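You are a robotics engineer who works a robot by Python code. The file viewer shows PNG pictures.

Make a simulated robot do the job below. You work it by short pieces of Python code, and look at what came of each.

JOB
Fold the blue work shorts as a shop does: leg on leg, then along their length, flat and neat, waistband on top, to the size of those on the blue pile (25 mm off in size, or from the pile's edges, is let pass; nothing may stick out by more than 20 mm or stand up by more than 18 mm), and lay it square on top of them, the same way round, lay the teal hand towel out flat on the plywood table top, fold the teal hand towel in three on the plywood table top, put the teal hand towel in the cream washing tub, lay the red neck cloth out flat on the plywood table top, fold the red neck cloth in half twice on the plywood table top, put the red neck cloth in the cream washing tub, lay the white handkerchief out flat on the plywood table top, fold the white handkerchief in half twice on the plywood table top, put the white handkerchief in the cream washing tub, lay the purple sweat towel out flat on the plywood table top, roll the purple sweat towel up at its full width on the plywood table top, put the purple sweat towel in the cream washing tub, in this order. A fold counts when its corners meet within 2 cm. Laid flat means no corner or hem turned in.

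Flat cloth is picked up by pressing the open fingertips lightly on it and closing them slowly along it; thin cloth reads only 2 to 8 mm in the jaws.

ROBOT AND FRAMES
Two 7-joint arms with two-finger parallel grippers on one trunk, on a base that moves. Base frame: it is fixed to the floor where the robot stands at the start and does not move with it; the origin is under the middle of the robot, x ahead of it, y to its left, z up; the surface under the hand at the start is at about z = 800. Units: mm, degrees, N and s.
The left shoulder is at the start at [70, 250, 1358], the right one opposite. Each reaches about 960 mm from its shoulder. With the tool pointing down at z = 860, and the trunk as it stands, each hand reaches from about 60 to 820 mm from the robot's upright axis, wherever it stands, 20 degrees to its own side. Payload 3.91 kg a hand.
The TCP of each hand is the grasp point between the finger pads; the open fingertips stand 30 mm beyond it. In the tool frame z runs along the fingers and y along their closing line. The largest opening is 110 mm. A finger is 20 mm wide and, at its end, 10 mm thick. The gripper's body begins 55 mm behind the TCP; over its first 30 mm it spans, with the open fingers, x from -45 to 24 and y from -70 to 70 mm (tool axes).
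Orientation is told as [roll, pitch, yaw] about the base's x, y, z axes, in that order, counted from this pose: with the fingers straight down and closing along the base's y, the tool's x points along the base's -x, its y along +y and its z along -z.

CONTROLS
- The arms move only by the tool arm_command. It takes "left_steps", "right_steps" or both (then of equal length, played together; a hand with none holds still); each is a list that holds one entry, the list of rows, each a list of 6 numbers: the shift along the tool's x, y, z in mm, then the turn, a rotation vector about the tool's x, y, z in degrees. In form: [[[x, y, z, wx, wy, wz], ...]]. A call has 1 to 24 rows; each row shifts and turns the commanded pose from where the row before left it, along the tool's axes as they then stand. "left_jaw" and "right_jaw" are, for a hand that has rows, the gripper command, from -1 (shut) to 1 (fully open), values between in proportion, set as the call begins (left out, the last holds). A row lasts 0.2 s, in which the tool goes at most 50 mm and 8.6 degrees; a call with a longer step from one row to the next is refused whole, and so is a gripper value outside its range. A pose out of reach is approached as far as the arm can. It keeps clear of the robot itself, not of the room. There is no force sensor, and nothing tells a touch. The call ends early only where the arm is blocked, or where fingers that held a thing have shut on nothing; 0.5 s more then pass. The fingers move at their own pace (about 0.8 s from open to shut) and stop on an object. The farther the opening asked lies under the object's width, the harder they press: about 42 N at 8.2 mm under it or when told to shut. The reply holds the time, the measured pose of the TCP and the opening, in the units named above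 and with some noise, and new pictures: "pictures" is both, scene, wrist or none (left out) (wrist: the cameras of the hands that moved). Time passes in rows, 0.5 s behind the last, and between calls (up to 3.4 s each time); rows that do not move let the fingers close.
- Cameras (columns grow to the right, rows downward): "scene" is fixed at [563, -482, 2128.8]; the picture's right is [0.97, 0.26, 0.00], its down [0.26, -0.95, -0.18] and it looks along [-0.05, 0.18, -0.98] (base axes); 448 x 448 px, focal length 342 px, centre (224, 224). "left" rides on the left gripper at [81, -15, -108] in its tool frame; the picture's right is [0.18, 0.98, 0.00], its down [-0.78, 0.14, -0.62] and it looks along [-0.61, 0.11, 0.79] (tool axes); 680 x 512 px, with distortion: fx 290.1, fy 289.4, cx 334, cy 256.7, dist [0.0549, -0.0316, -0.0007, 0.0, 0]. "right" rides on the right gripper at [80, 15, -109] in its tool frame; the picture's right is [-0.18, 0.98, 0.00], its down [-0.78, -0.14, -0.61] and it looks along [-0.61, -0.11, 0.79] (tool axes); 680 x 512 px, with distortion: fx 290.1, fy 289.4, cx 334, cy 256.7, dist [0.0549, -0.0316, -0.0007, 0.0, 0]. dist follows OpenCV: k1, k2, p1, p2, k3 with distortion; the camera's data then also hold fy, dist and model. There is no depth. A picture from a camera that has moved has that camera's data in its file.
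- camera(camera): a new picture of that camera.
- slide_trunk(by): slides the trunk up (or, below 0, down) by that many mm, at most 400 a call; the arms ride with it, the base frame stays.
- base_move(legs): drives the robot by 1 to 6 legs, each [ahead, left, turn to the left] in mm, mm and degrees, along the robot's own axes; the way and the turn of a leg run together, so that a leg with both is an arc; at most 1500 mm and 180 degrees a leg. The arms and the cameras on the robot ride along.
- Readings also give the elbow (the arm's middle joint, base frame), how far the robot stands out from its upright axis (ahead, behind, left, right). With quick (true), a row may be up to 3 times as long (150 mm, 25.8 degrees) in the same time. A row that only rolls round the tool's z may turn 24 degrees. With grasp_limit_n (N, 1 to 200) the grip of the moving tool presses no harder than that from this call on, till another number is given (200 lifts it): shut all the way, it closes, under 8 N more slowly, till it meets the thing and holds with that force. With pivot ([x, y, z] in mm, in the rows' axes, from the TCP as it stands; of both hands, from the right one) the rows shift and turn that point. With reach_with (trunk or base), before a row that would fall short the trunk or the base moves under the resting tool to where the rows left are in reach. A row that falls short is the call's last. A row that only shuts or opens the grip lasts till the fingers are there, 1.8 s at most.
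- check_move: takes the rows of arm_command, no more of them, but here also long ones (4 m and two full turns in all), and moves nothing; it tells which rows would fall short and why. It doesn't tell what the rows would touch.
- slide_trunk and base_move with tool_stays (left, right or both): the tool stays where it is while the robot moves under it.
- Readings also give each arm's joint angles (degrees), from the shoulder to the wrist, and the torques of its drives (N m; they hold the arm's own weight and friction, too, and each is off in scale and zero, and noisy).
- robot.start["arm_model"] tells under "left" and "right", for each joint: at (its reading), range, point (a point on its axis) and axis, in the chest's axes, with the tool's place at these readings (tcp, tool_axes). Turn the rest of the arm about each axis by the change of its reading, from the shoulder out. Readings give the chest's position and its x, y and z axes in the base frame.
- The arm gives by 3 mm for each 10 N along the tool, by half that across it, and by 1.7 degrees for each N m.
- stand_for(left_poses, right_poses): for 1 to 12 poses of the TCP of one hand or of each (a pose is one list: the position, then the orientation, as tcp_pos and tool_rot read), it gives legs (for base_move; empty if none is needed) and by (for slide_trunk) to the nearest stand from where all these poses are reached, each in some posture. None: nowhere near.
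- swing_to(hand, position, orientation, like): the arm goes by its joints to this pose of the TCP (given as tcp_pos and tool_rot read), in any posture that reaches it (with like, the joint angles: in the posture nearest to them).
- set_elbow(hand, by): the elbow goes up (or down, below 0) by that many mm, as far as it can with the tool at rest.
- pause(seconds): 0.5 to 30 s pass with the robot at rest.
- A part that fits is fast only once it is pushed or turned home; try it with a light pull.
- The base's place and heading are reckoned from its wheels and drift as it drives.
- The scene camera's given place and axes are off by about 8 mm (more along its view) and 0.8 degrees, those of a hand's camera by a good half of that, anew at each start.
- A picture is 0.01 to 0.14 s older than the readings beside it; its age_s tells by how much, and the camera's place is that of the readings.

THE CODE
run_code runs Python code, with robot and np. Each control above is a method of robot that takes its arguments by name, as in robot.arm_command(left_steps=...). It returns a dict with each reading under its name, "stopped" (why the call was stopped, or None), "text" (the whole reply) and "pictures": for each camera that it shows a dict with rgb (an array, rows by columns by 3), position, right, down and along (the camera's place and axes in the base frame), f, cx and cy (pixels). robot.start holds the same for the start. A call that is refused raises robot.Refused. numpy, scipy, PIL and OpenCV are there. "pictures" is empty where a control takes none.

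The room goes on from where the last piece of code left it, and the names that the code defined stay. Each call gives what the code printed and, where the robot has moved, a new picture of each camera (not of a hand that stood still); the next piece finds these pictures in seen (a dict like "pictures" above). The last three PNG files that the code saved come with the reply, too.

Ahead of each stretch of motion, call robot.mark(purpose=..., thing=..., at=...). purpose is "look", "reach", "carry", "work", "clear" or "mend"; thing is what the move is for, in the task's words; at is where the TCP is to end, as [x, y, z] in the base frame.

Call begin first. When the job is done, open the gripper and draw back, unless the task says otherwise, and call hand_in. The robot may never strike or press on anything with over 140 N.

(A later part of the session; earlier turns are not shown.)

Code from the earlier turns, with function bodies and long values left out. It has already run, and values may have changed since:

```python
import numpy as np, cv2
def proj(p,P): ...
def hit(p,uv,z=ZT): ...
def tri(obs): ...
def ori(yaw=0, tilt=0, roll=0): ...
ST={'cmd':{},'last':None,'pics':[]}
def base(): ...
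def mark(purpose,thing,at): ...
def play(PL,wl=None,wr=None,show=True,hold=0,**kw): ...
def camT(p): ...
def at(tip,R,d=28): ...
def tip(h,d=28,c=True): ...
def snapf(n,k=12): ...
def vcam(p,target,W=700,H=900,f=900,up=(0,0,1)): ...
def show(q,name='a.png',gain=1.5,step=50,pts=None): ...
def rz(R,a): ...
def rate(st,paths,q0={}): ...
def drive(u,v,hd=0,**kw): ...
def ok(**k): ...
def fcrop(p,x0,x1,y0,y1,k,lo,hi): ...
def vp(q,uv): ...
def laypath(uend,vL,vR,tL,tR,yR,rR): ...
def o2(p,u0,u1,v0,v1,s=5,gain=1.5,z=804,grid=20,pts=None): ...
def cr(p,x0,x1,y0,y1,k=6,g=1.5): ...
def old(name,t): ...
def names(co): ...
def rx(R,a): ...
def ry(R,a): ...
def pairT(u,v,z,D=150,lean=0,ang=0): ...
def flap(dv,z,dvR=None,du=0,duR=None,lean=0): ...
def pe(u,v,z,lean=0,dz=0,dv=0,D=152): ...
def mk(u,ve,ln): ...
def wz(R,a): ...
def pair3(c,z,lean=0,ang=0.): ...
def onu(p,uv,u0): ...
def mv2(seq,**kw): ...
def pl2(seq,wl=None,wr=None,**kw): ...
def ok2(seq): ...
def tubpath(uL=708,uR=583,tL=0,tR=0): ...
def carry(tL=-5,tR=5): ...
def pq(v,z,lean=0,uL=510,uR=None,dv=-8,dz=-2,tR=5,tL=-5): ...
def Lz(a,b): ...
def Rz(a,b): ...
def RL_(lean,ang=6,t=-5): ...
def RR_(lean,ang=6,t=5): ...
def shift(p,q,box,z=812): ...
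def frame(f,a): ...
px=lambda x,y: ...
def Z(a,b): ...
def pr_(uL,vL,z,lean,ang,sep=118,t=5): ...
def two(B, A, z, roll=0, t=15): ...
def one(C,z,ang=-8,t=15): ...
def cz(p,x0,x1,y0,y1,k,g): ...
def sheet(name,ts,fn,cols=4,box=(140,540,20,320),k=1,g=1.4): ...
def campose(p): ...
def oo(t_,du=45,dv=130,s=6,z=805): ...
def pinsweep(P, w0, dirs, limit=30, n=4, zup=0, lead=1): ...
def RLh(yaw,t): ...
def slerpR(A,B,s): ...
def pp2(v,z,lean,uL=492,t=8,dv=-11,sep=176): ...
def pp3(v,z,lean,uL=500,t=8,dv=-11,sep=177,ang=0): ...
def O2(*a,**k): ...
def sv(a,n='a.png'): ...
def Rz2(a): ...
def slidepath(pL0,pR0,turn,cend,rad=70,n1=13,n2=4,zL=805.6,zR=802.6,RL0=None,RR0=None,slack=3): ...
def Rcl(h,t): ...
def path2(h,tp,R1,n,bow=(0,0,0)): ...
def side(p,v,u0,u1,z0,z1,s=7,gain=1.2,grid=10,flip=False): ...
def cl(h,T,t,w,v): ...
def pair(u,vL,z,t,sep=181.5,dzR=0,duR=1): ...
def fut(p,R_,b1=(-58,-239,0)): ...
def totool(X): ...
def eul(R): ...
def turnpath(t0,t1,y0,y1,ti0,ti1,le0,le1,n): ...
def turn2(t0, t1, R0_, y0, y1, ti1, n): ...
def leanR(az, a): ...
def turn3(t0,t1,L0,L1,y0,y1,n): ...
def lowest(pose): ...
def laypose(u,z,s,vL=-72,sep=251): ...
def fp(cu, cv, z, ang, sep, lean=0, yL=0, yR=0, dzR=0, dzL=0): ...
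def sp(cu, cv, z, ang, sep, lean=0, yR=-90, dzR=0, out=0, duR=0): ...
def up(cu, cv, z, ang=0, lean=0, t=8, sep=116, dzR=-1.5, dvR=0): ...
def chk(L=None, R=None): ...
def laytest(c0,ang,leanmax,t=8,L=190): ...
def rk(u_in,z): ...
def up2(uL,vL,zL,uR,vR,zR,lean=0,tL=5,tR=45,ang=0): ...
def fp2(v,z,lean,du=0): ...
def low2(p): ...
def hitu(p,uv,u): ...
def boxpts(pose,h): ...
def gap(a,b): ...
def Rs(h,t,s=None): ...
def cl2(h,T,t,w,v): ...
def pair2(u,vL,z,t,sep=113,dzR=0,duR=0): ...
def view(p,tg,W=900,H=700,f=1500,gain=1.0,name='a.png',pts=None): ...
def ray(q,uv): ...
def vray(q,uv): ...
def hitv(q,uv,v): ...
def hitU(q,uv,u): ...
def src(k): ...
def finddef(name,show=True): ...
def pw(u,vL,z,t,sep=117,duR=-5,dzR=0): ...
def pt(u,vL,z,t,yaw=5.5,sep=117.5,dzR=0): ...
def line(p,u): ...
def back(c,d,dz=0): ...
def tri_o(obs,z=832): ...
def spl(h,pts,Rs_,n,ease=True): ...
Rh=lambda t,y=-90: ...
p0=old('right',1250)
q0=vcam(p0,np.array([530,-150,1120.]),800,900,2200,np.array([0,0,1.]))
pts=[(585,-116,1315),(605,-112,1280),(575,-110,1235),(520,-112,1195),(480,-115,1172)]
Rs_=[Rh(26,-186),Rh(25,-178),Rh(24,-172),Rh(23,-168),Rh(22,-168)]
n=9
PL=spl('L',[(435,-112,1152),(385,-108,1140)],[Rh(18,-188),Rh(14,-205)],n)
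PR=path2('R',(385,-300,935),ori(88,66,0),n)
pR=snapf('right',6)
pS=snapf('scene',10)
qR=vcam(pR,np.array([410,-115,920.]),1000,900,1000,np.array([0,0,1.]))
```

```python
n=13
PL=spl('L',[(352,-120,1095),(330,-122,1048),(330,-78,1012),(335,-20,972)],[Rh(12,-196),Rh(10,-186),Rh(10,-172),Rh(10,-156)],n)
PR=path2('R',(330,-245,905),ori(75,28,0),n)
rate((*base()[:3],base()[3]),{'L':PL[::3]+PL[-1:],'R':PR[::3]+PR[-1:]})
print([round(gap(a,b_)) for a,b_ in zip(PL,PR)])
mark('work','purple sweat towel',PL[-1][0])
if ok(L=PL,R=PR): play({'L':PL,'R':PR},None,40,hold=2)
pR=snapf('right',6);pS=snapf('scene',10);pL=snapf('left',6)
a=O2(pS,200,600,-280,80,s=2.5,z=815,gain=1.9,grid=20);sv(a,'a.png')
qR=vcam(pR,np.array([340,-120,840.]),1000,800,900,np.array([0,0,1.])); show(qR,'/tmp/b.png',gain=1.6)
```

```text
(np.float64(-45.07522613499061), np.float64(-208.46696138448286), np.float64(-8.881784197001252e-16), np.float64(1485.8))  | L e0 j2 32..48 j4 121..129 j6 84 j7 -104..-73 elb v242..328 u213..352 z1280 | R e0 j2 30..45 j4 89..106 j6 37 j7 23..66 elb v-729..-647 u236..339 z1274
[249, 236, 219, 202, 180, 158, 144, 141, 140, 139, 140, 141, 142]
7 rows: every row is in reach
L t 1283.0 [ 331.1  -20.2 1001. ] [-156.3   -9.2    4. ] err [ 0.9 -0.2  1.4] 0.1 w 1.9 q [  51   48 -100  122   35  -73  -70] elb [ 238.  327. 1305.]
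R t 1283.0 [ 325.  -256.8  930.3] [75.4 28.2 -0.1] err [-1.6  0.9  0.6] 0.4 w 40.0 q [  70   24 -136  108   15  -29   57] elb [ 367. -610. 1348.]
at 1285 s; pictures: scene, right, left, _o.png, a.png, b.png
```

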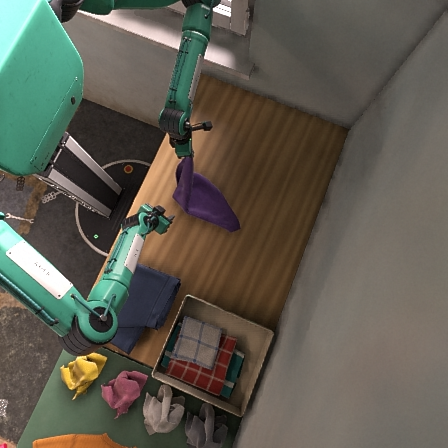

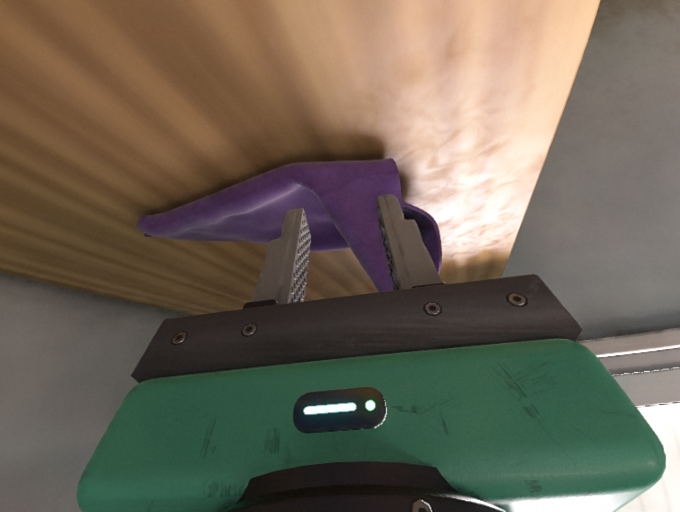

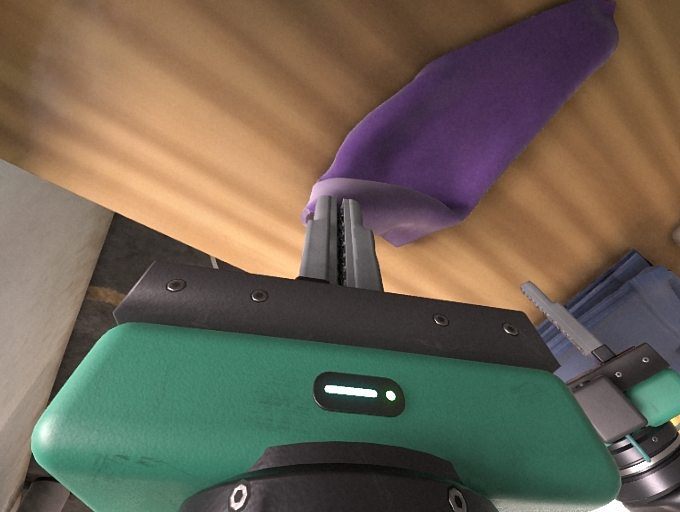

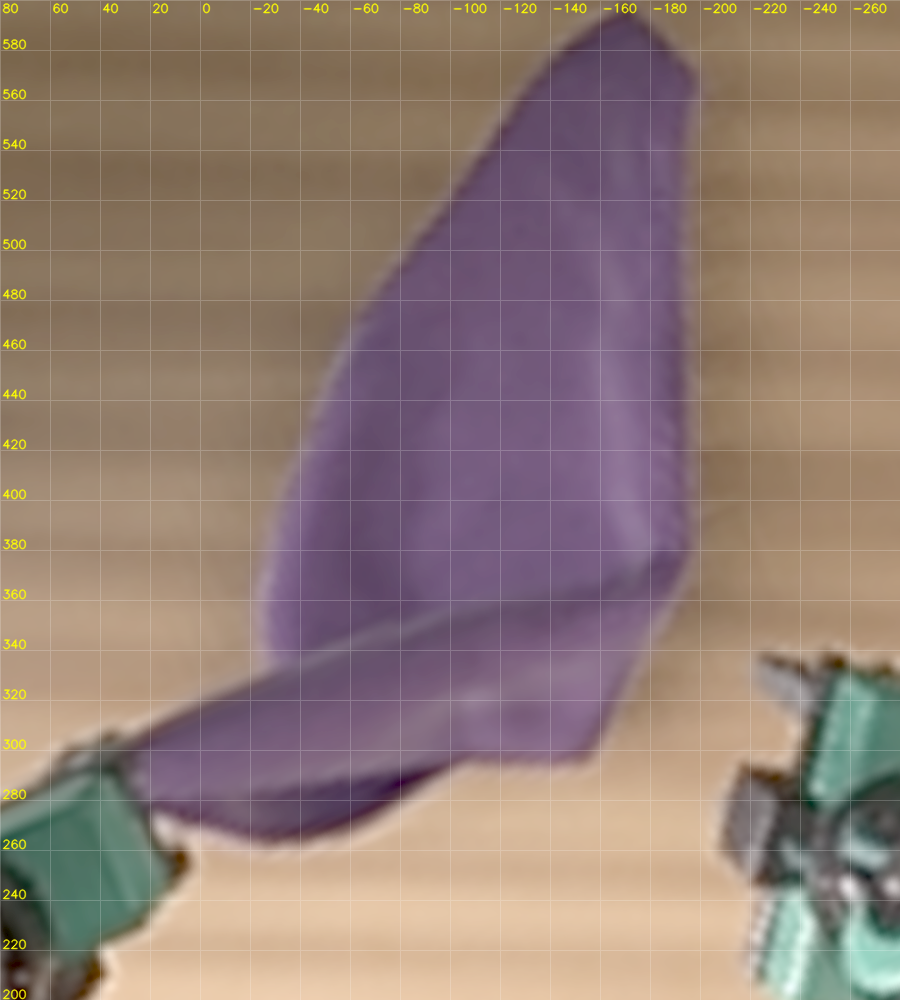

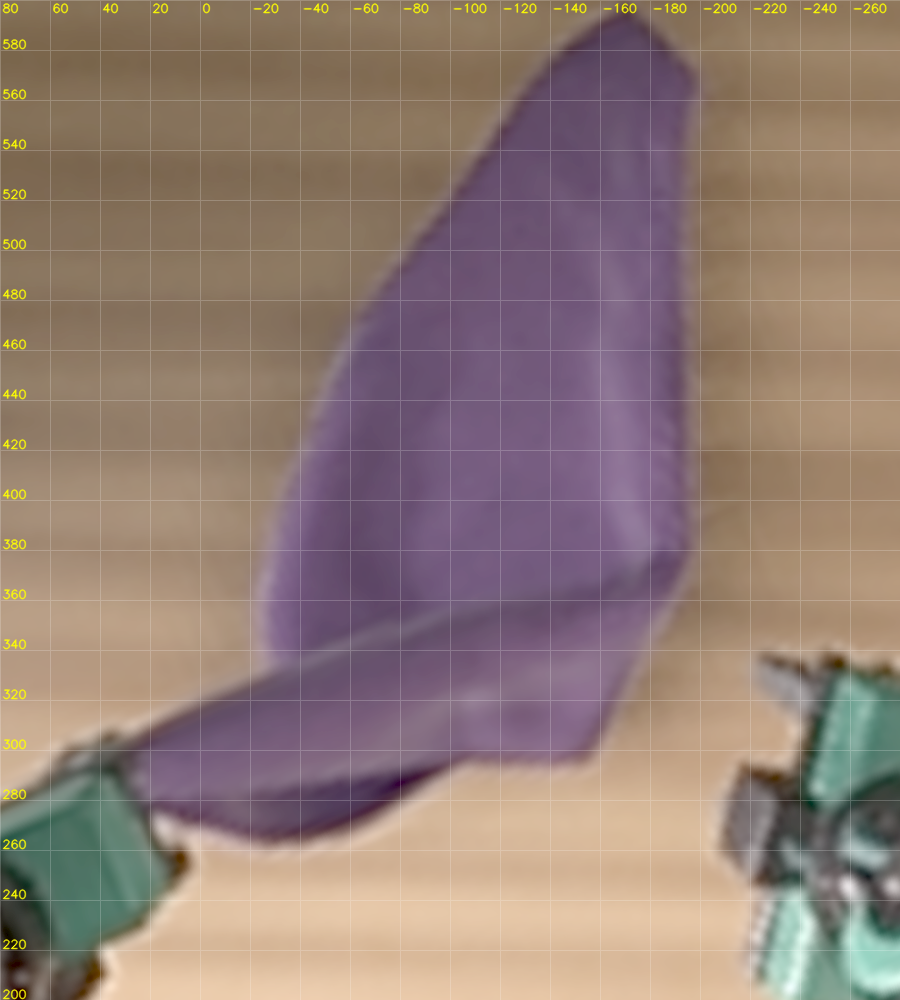

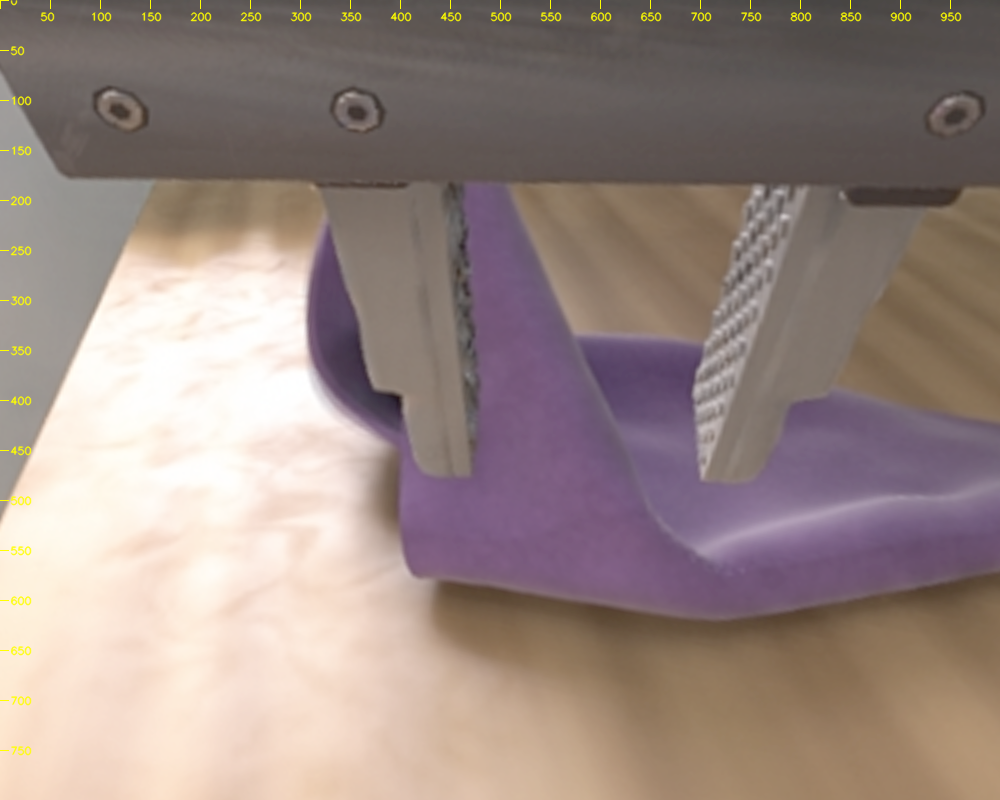

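```python
n=24
PL=spl('L',[(400,-70,1100),(480,-110,1240),(530,-120,1375)],[Rh(16,-108),Rh(27,-52),Rh(37,0)],n,ease=False)
PR=path2('R',(400,-370,985),ori(62,74,0),n)
rate((*base()[:3],base()[3]),{'L':PL[::3]+PL[-1:],'R':PR[::3]+PR[-1:]})
print([round(gap(a,b_)) for a,b_ in zip(PL,PR)][::3])
mark('mend','purple sweat towel',PL[-1][0])
if ok(L=PL,R=PR): play({'L':PL,'R':PR},None,30,hold=0)
```

```text
(np.float64(-45.07522613499061), np.float64(-208.46696138448286), np.float64(-8.881784197001252e-16), np.float64(1485.8))  | L e0 j2 33..47 j4 121..127 j6 92 j7 -66..87 elb v248..325 u232..364 z1292 | R e0 j2 32..57 j4 99..108 j6 31 j7 17..37 elb v-784..-656 u117..322 z1271
[150, 188, 232, 247, 275, 317, 365, 414]
22 rows: every row is in reach
L t 1291.0 [ 512.7 -119.9 1398.7] [-0.1 37.  -0.1] err [-0.4  0.1  1.3] 0.1 w 1.9 q [  82   32  -70  122   54 -103   80] elb [ 372.  236. 1445.]
R t 1291.0 [ 386.3 -393.2  993.5] [62.4 74.  -0.2] err [-1.   0.5  0.8] 0.5 w 29.1 q [  9  54 -58 100 -12  20  45] elb [  71. -772. 1242.]
at 1291 s; pictures: scene, right, left
```

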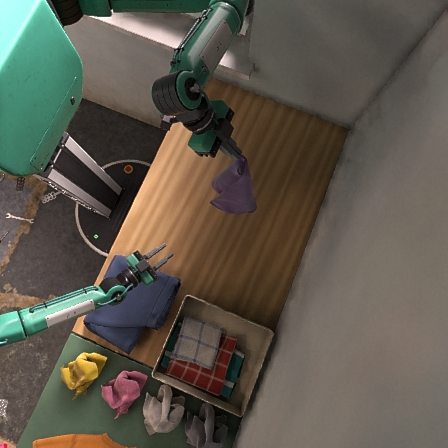

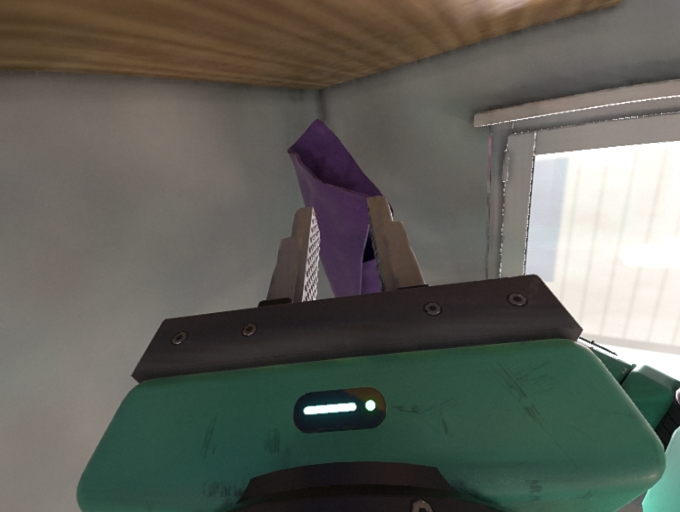

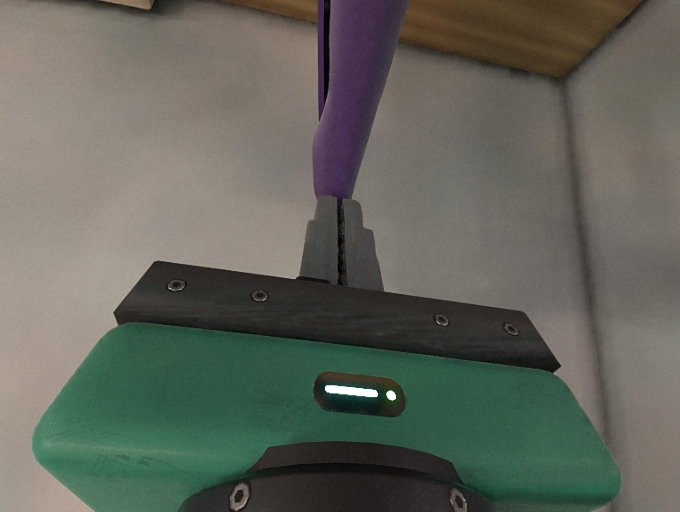

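```python
pR=snapf('right',4);pL=snapf('left',4);pS=snapf('scene',6)
qR=vcam(pR,np.array([530,-120,1000.]),900,1100,1000,np.array([0,0,1.])); show(qR,'/tmp/a.png',gain=1.8)
a=O2(pS,380,700,-280,40,s=3,z=935,gain=1.9,grid=20)
```

```text
at 1294 s; pictures: a.png, _o.png
```

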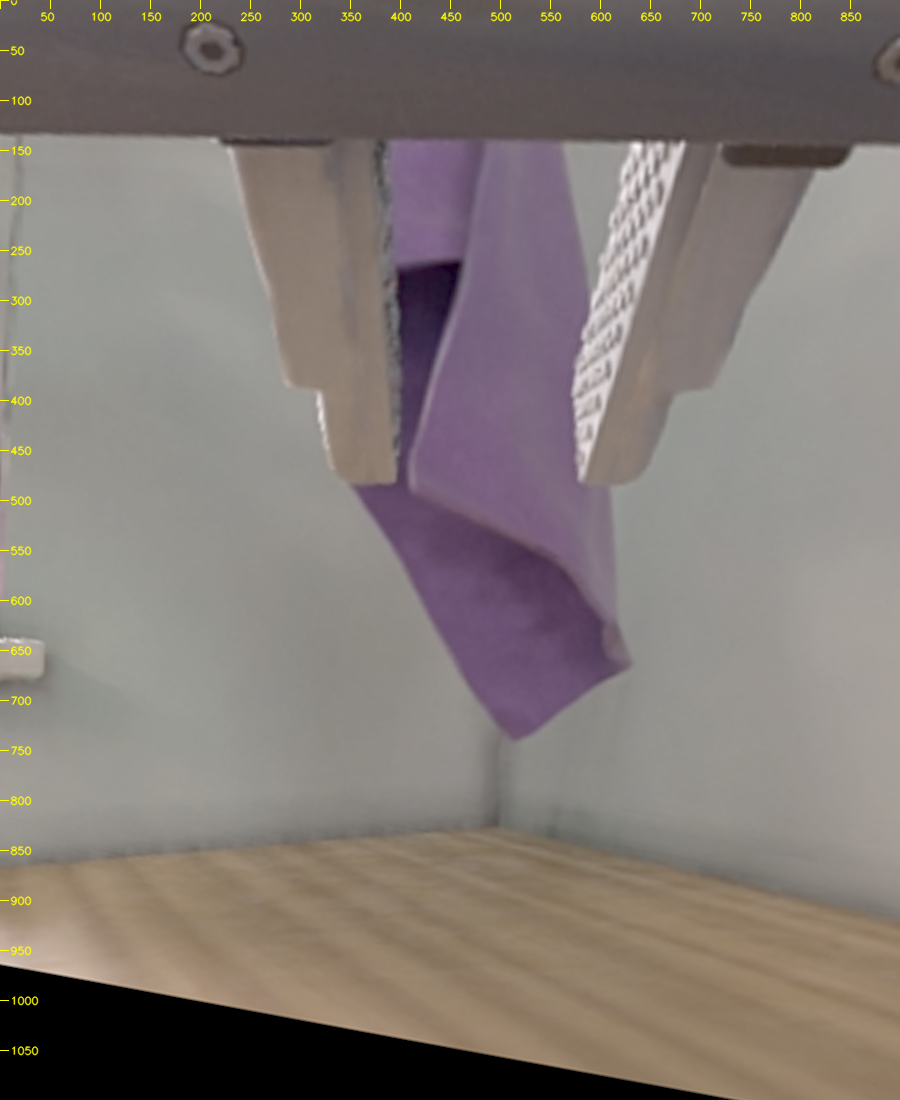

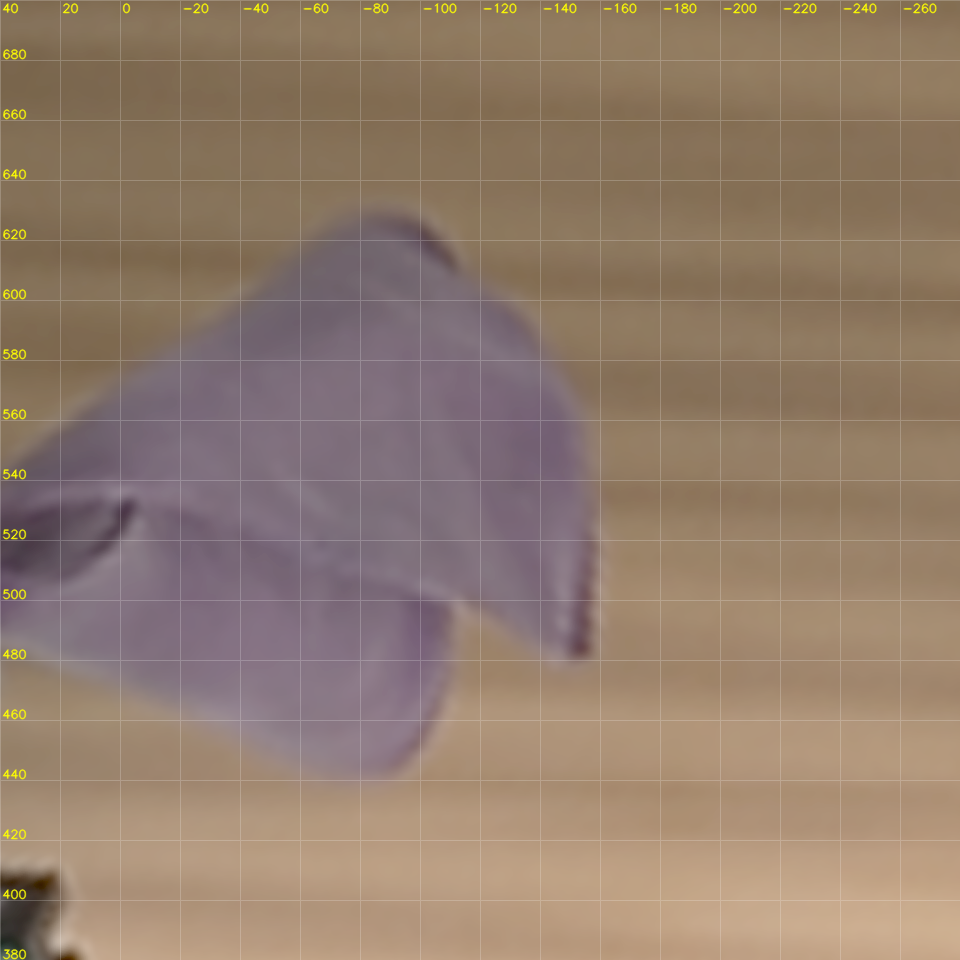

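```python
tL=tip('L');n=12
ys=[60*(lambda s:s*s*(3-2*s)*.6+s*.4)((i+1)/n) for i in range(n)]
PL=[at(tL,Rh(37,y)) for y in ys]
PR=path2('R',(455,-290,1005),ori(62,78,0),n)
mark('reach','purple sweat towel',PR[-1][0])
if ok(L=PL,R=PR): play({'L':PL,'R':PR},None,None,hold=3)
```

```text
8 rows: every row is in reach
L t 1297.5 [ 512.9 -119.7 1398.5] [ 54.3  20.6 -31.5] err [-0.2  0.3  1.1] 0.1 w 1.9 q [  81   31  -69  122   54 -104  139] elb [ 372.  234. 1438.]
R t 1297.5 [ 440.5 -313.4 1011.7] [62.4 78.3  0.2] err [-1.7  0.8  0.9] 0.5 w 29.1 q [ 18  45 -62  96 -14  16  48] elb [ 123. -726. 1205.]
at 1298 s; pictures: scene, right, left
```

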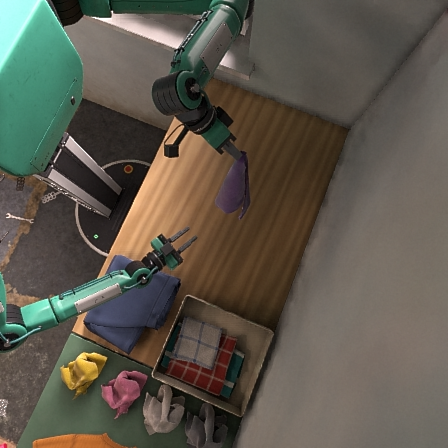

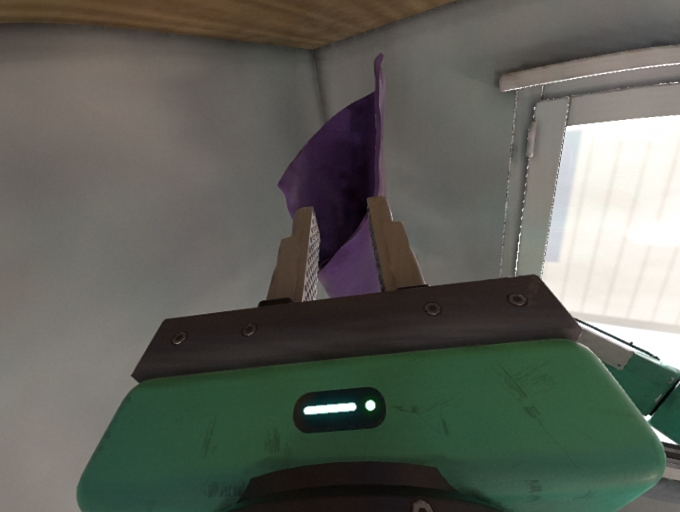

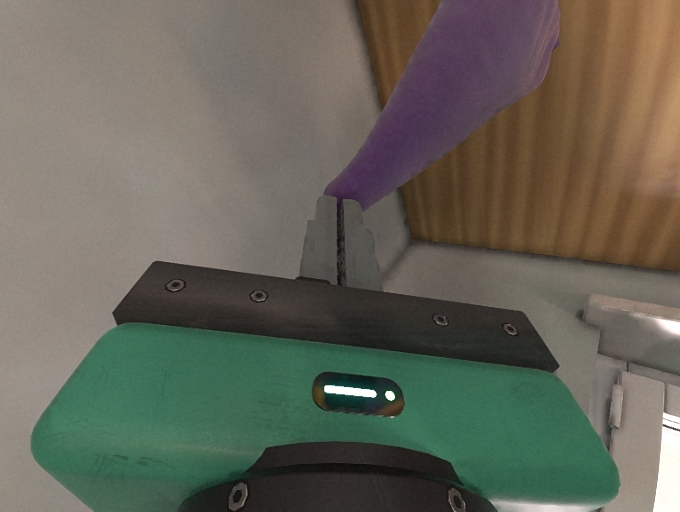

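```python
pR=snapf('right',3);pS=snapf('scene',4);pL=snapf('left',3)
qR=vcam(pR,np.array([530,-140,990.]),900,1000,1000,np.array([0,0,1.])); show(qR,'/tmp/a.png',gain=1.8)
a=O2(pS,380,700,-280,40,s=3,z=985,gain=1.9,grid=20)
```

```text
at 1299 s; pictures: a.png, _o.png
```

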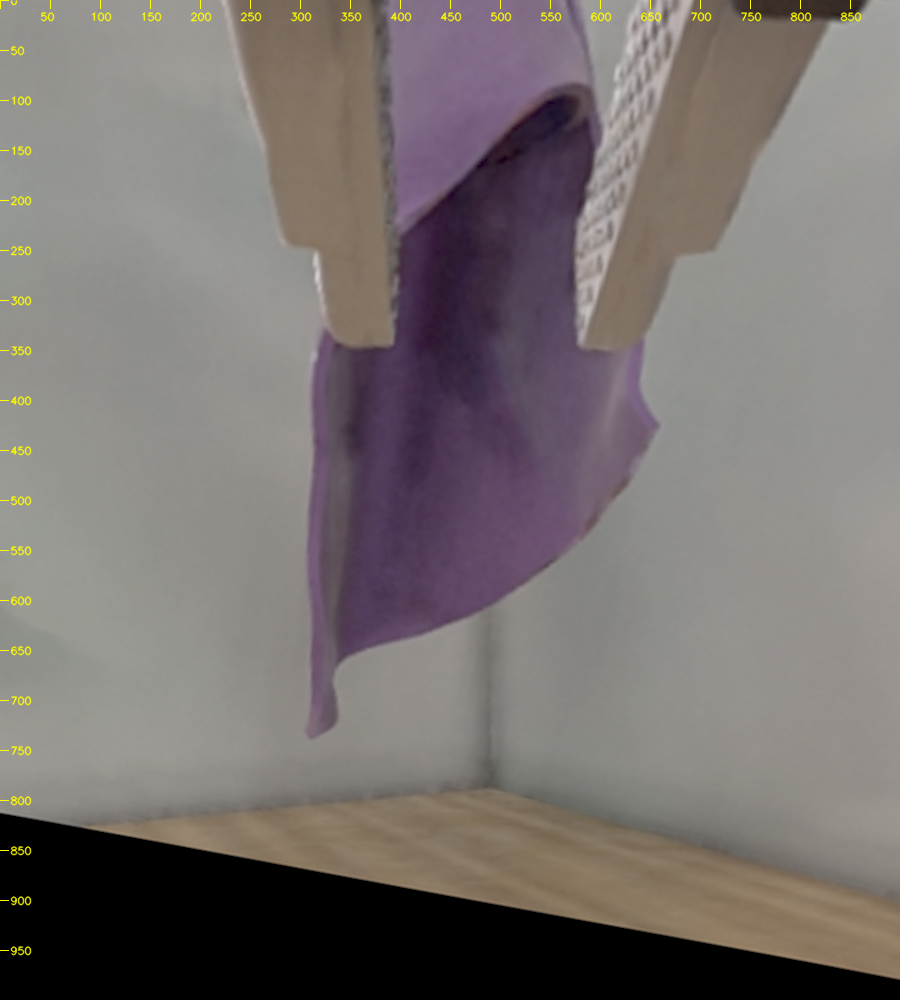

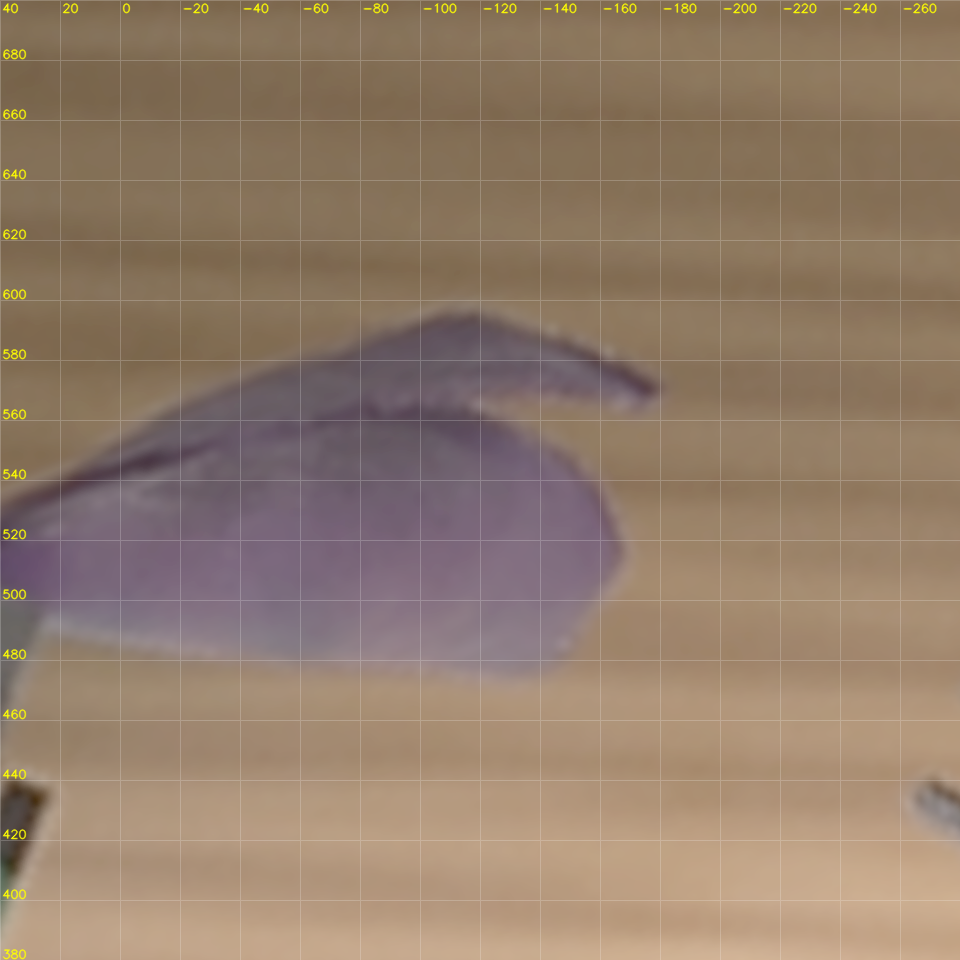

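```python
print(tri([(qR,(658,425)),(pS,proj(pS,np.array([570,-180,985.])))]))
ims=[];ts=[]
for i in range(6):
    for k in range(3): r=robot.camera(camera='right')
    p=camT(r['pictures']['right']); q=vcam(p,np.array([565,-175,1000.]),300,420,800,np.array([0,0,1.]))
    ims.append((255*(q['rgb']/255.)**(1/1.8)).astype(np.uint8)); ts.append(r.get('t'))
sv(np.hstack(ims),'a.png');print(ts)
```

```text
(array([ 573.5, -187.2, 1011.3]), [3.0, 3.0])
[None, None, None, None, None, None]
at 1299 s; pictures: a.png
```

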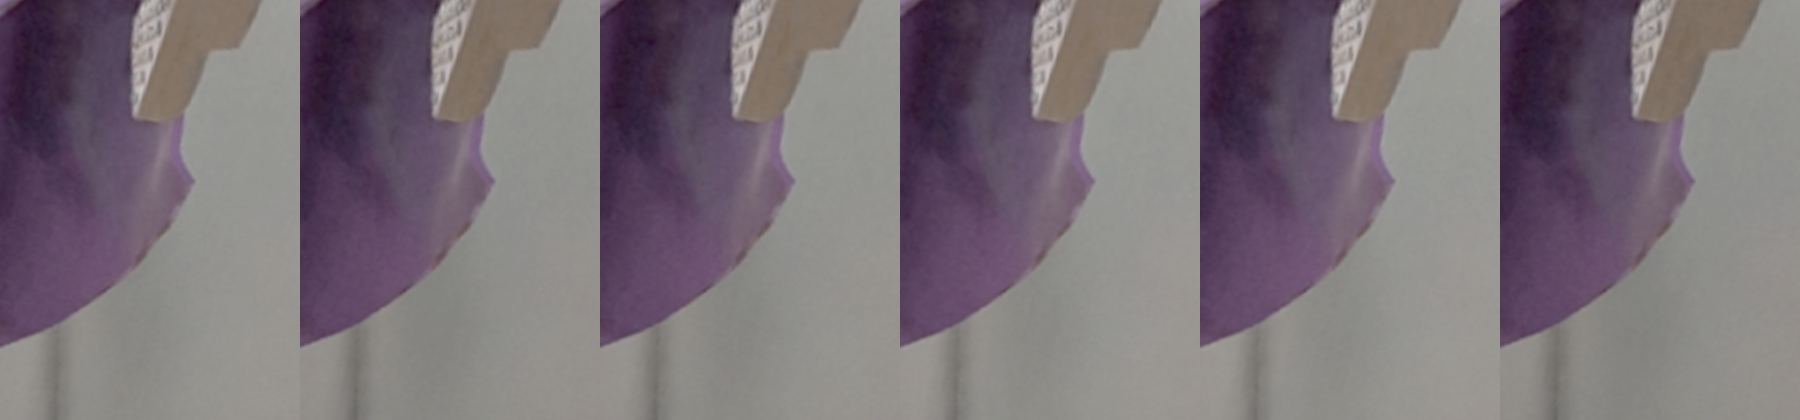

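```python
Rc=ori(68,80,0); P4=np.array([572,-187,1011.]); zc=Rc[:,2]
PR=path2('R',P4+[-3,1,13]-35*zc,Rc,6)
if ok(R=PR): play({'R':PR},None,None,hold=1)
pR2=snapf('right',4);pS=snapf('scene',8)
q2=vcam(pR2,P4,900,900,1200,np.array([0,0,1.])); show(q2,'/tmp/a.png',gain=1.8)
a=O2(pS,480,640,-280,-80,s=5,z=1012,gain=1.9,grid=20)
```

```text
3 rows: every row is in reach
R t 1301.4 [ 544.2 -242.  1035.5] [68.1 79.8  0.1] err [-1.5  1.5  0.6] 0.3 w 29.1 q [ 37  34 -74  81 -14  21  58] elb [ 235. -663. 1214.]
at 1302 s; pictures: scene, right, a.png, _o.png
```

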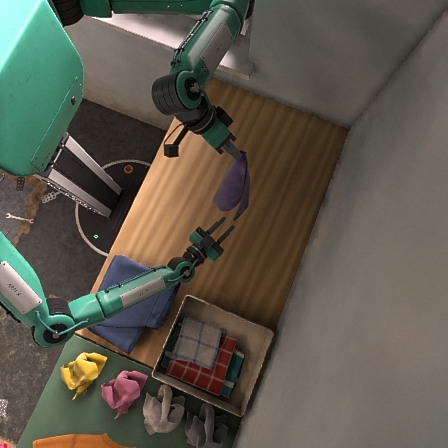

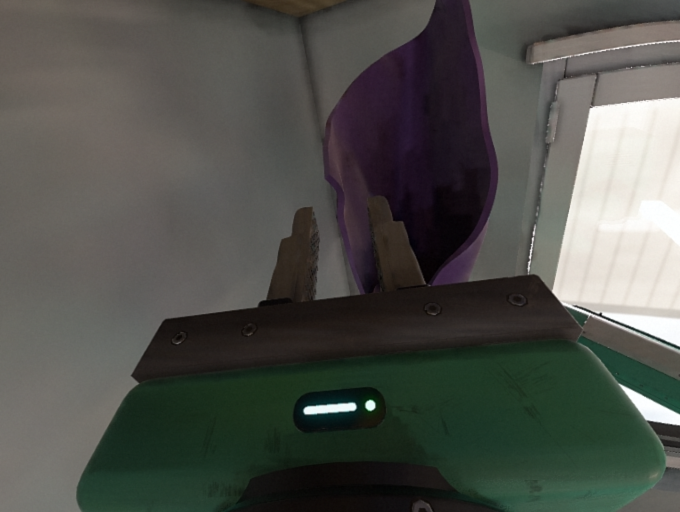

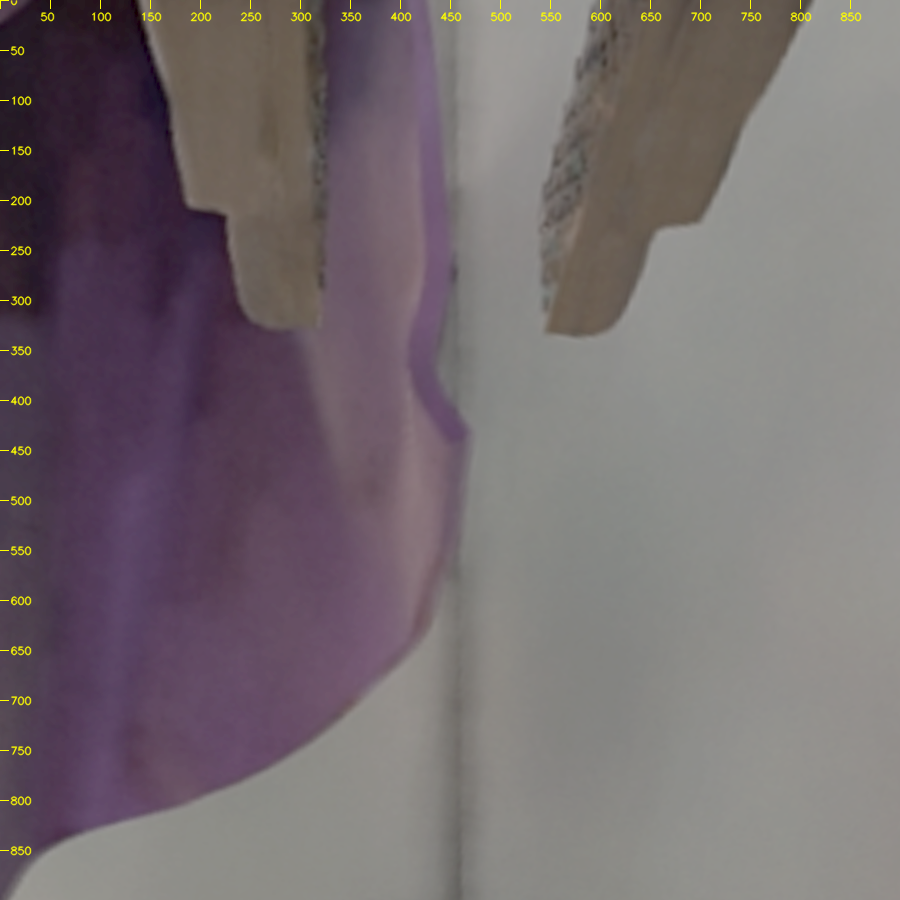

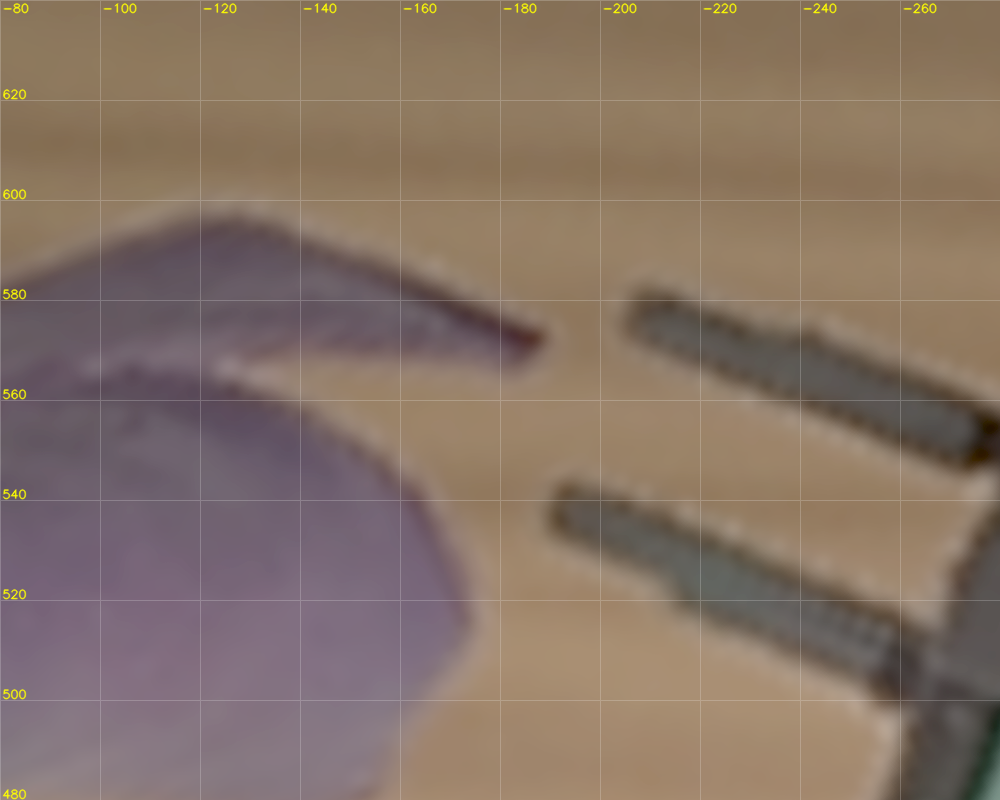

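```python
X,e=tri([(qR,(659,425)),(q2,(468,432))]);print(X,e)
print(tip('R',c=False))
# scene: relative to fingertips
ft=tip('R',d=30,c=False); print(hit(pS,proj(pS,ft),1012))
o=q2['position'];d=ray(q2,(468,432))
for s in np.arange(160,215,8):
    Y=o+d*s; print(Y.round(1),hit(pS,proj(pS,Y),1012).round(1),((Y-ft)@Rc).round(1))
```

```text
[ 570.7 -195.6 1010.8] [1.4, 1.4]
[ 554.5 -216.5 1030.5]
[ 554.2 -211.5 1012. ]
[ 560.  -216.3 1007.3] [ 560.2 -217.1 1012. ] [22.5 -5.   4.2]
[ 563.6 -209.3 1008.9] [ 563.8 -209.9 1012. ] [19.5 -5.7 11.6]
[ 567.2 -202.4 1010.6] [ 567.3 -202.6 1012. ] [16.6 -6.5 19. ]
[ 570.8 -195.5 1012.2] [ 570.8 -195.4 1012. ] [13.6 -7.3 26.4]
[ 574.5 -188.5 1013.9] [ 574.4 -188.1 1012. ] [10.6 -8.  33.8]
[ 578.1 -181.6 1015.5] [ 577.9 -180.9 1012. ] [ 7.6 -8.8 41.2]
[ 581.7 -174.6 1017.2] [ 581.5 -173.6 1012. ] [ 4.6 -9.5 48.5]
at 1302 s; pictures: none, as the robot has not moved
```

```python
c0=ST['cmd']['R']
PR=[(c0[0]+Rc@np.array(d_),Rc) for d_ in ((3,-1,8),(6,-2,22),(8,-2,36),(8,-2,44))]
if ok(R=PR): play({'R':PR},None,None)
pR3=snapf('right',3);pS=snapf('scene',6)
q3=vcam(pR3,P4,700,700,1200,np.array([0,0,1.]))
a=O2(pS,520,620,-240,-110,s=7,z=1012,gain=1.9,grid=20)
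sv(np.hstack([(255*(q3['rgb']/255.)**(1/1.8)).astype(np.uint8),a]),'a.png')
```

```text
2 rows: every row is in reach
R t 1302.8 [ 562.5 -203.7 1020.6] [68.1 79.8  0.1] err [-0.8  1.7  1.2] 0.2 w 29.1 q [ 38  27 -74  74 -15  22  57] elb [ 253. -623. 1202.]
at 1304 s; pictures: scene, right, _o.png, a.png
```

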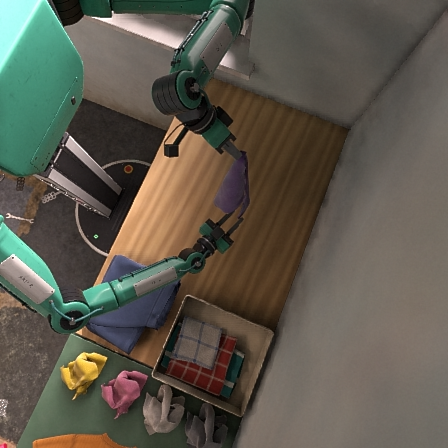

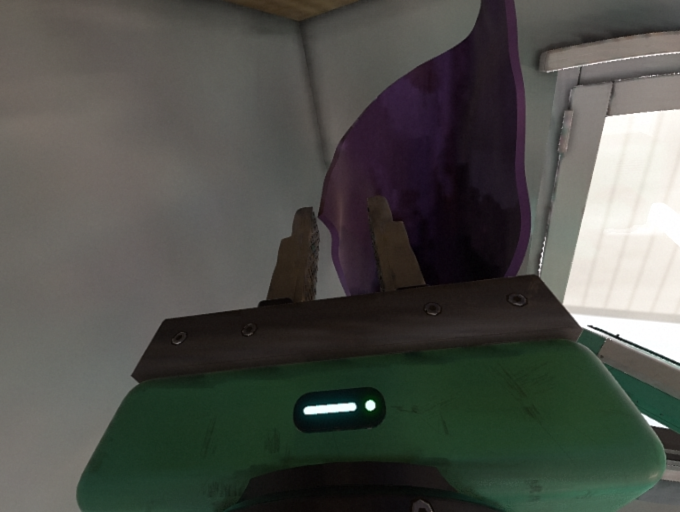

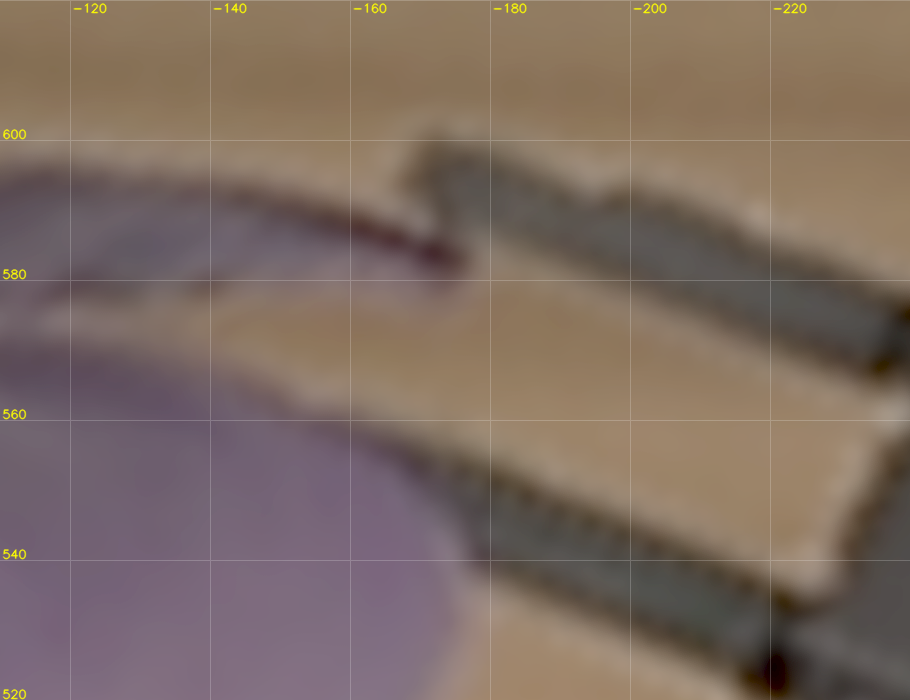

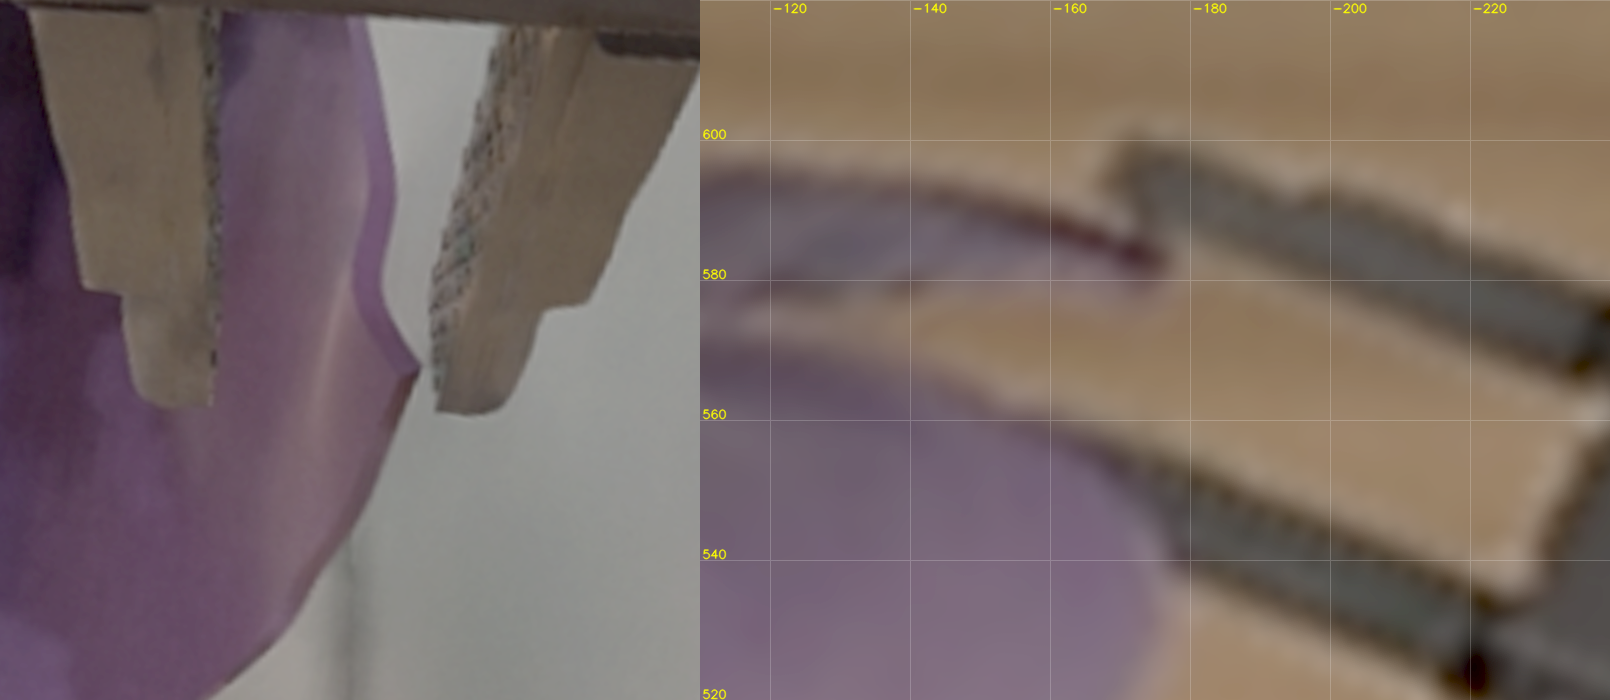

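```python
c0=ST['cmd']['R']
PR=[(c0[0]+Rc@np.array(d_),Rc) for d_ in ((1,-5,2),(2,-7,7),(3,-7,11))]
if ok(R=PR): play({'R':PR},None,20)
pR3=snapf('right',2);pS=snapf('scene',4)
q3=vcam(pR3,P4,700,700,1200,np.array([0,0,1.]))
a=O2(pS,520,620,-240,-110,s=7,z=1012,gain=1.9,grid=20)
sv(np.hstack([(255*(q3['rgb']/255.)**(1/1.8)).astype(np.uint8),a]),'a.png')
```

```text
1 rows: every row is in reach
R t 1306.5 [ 572.  -197.  1015.5] [68.3 80.   0. ] err [-1.7  1.4  0.9] 0.3 w 19.8 q [ 39  25 -74  71 -15  23  57] elb [ 259. -611. 1200.]
at 1307 s; pictures: scene, right, _o.png, a.png
```

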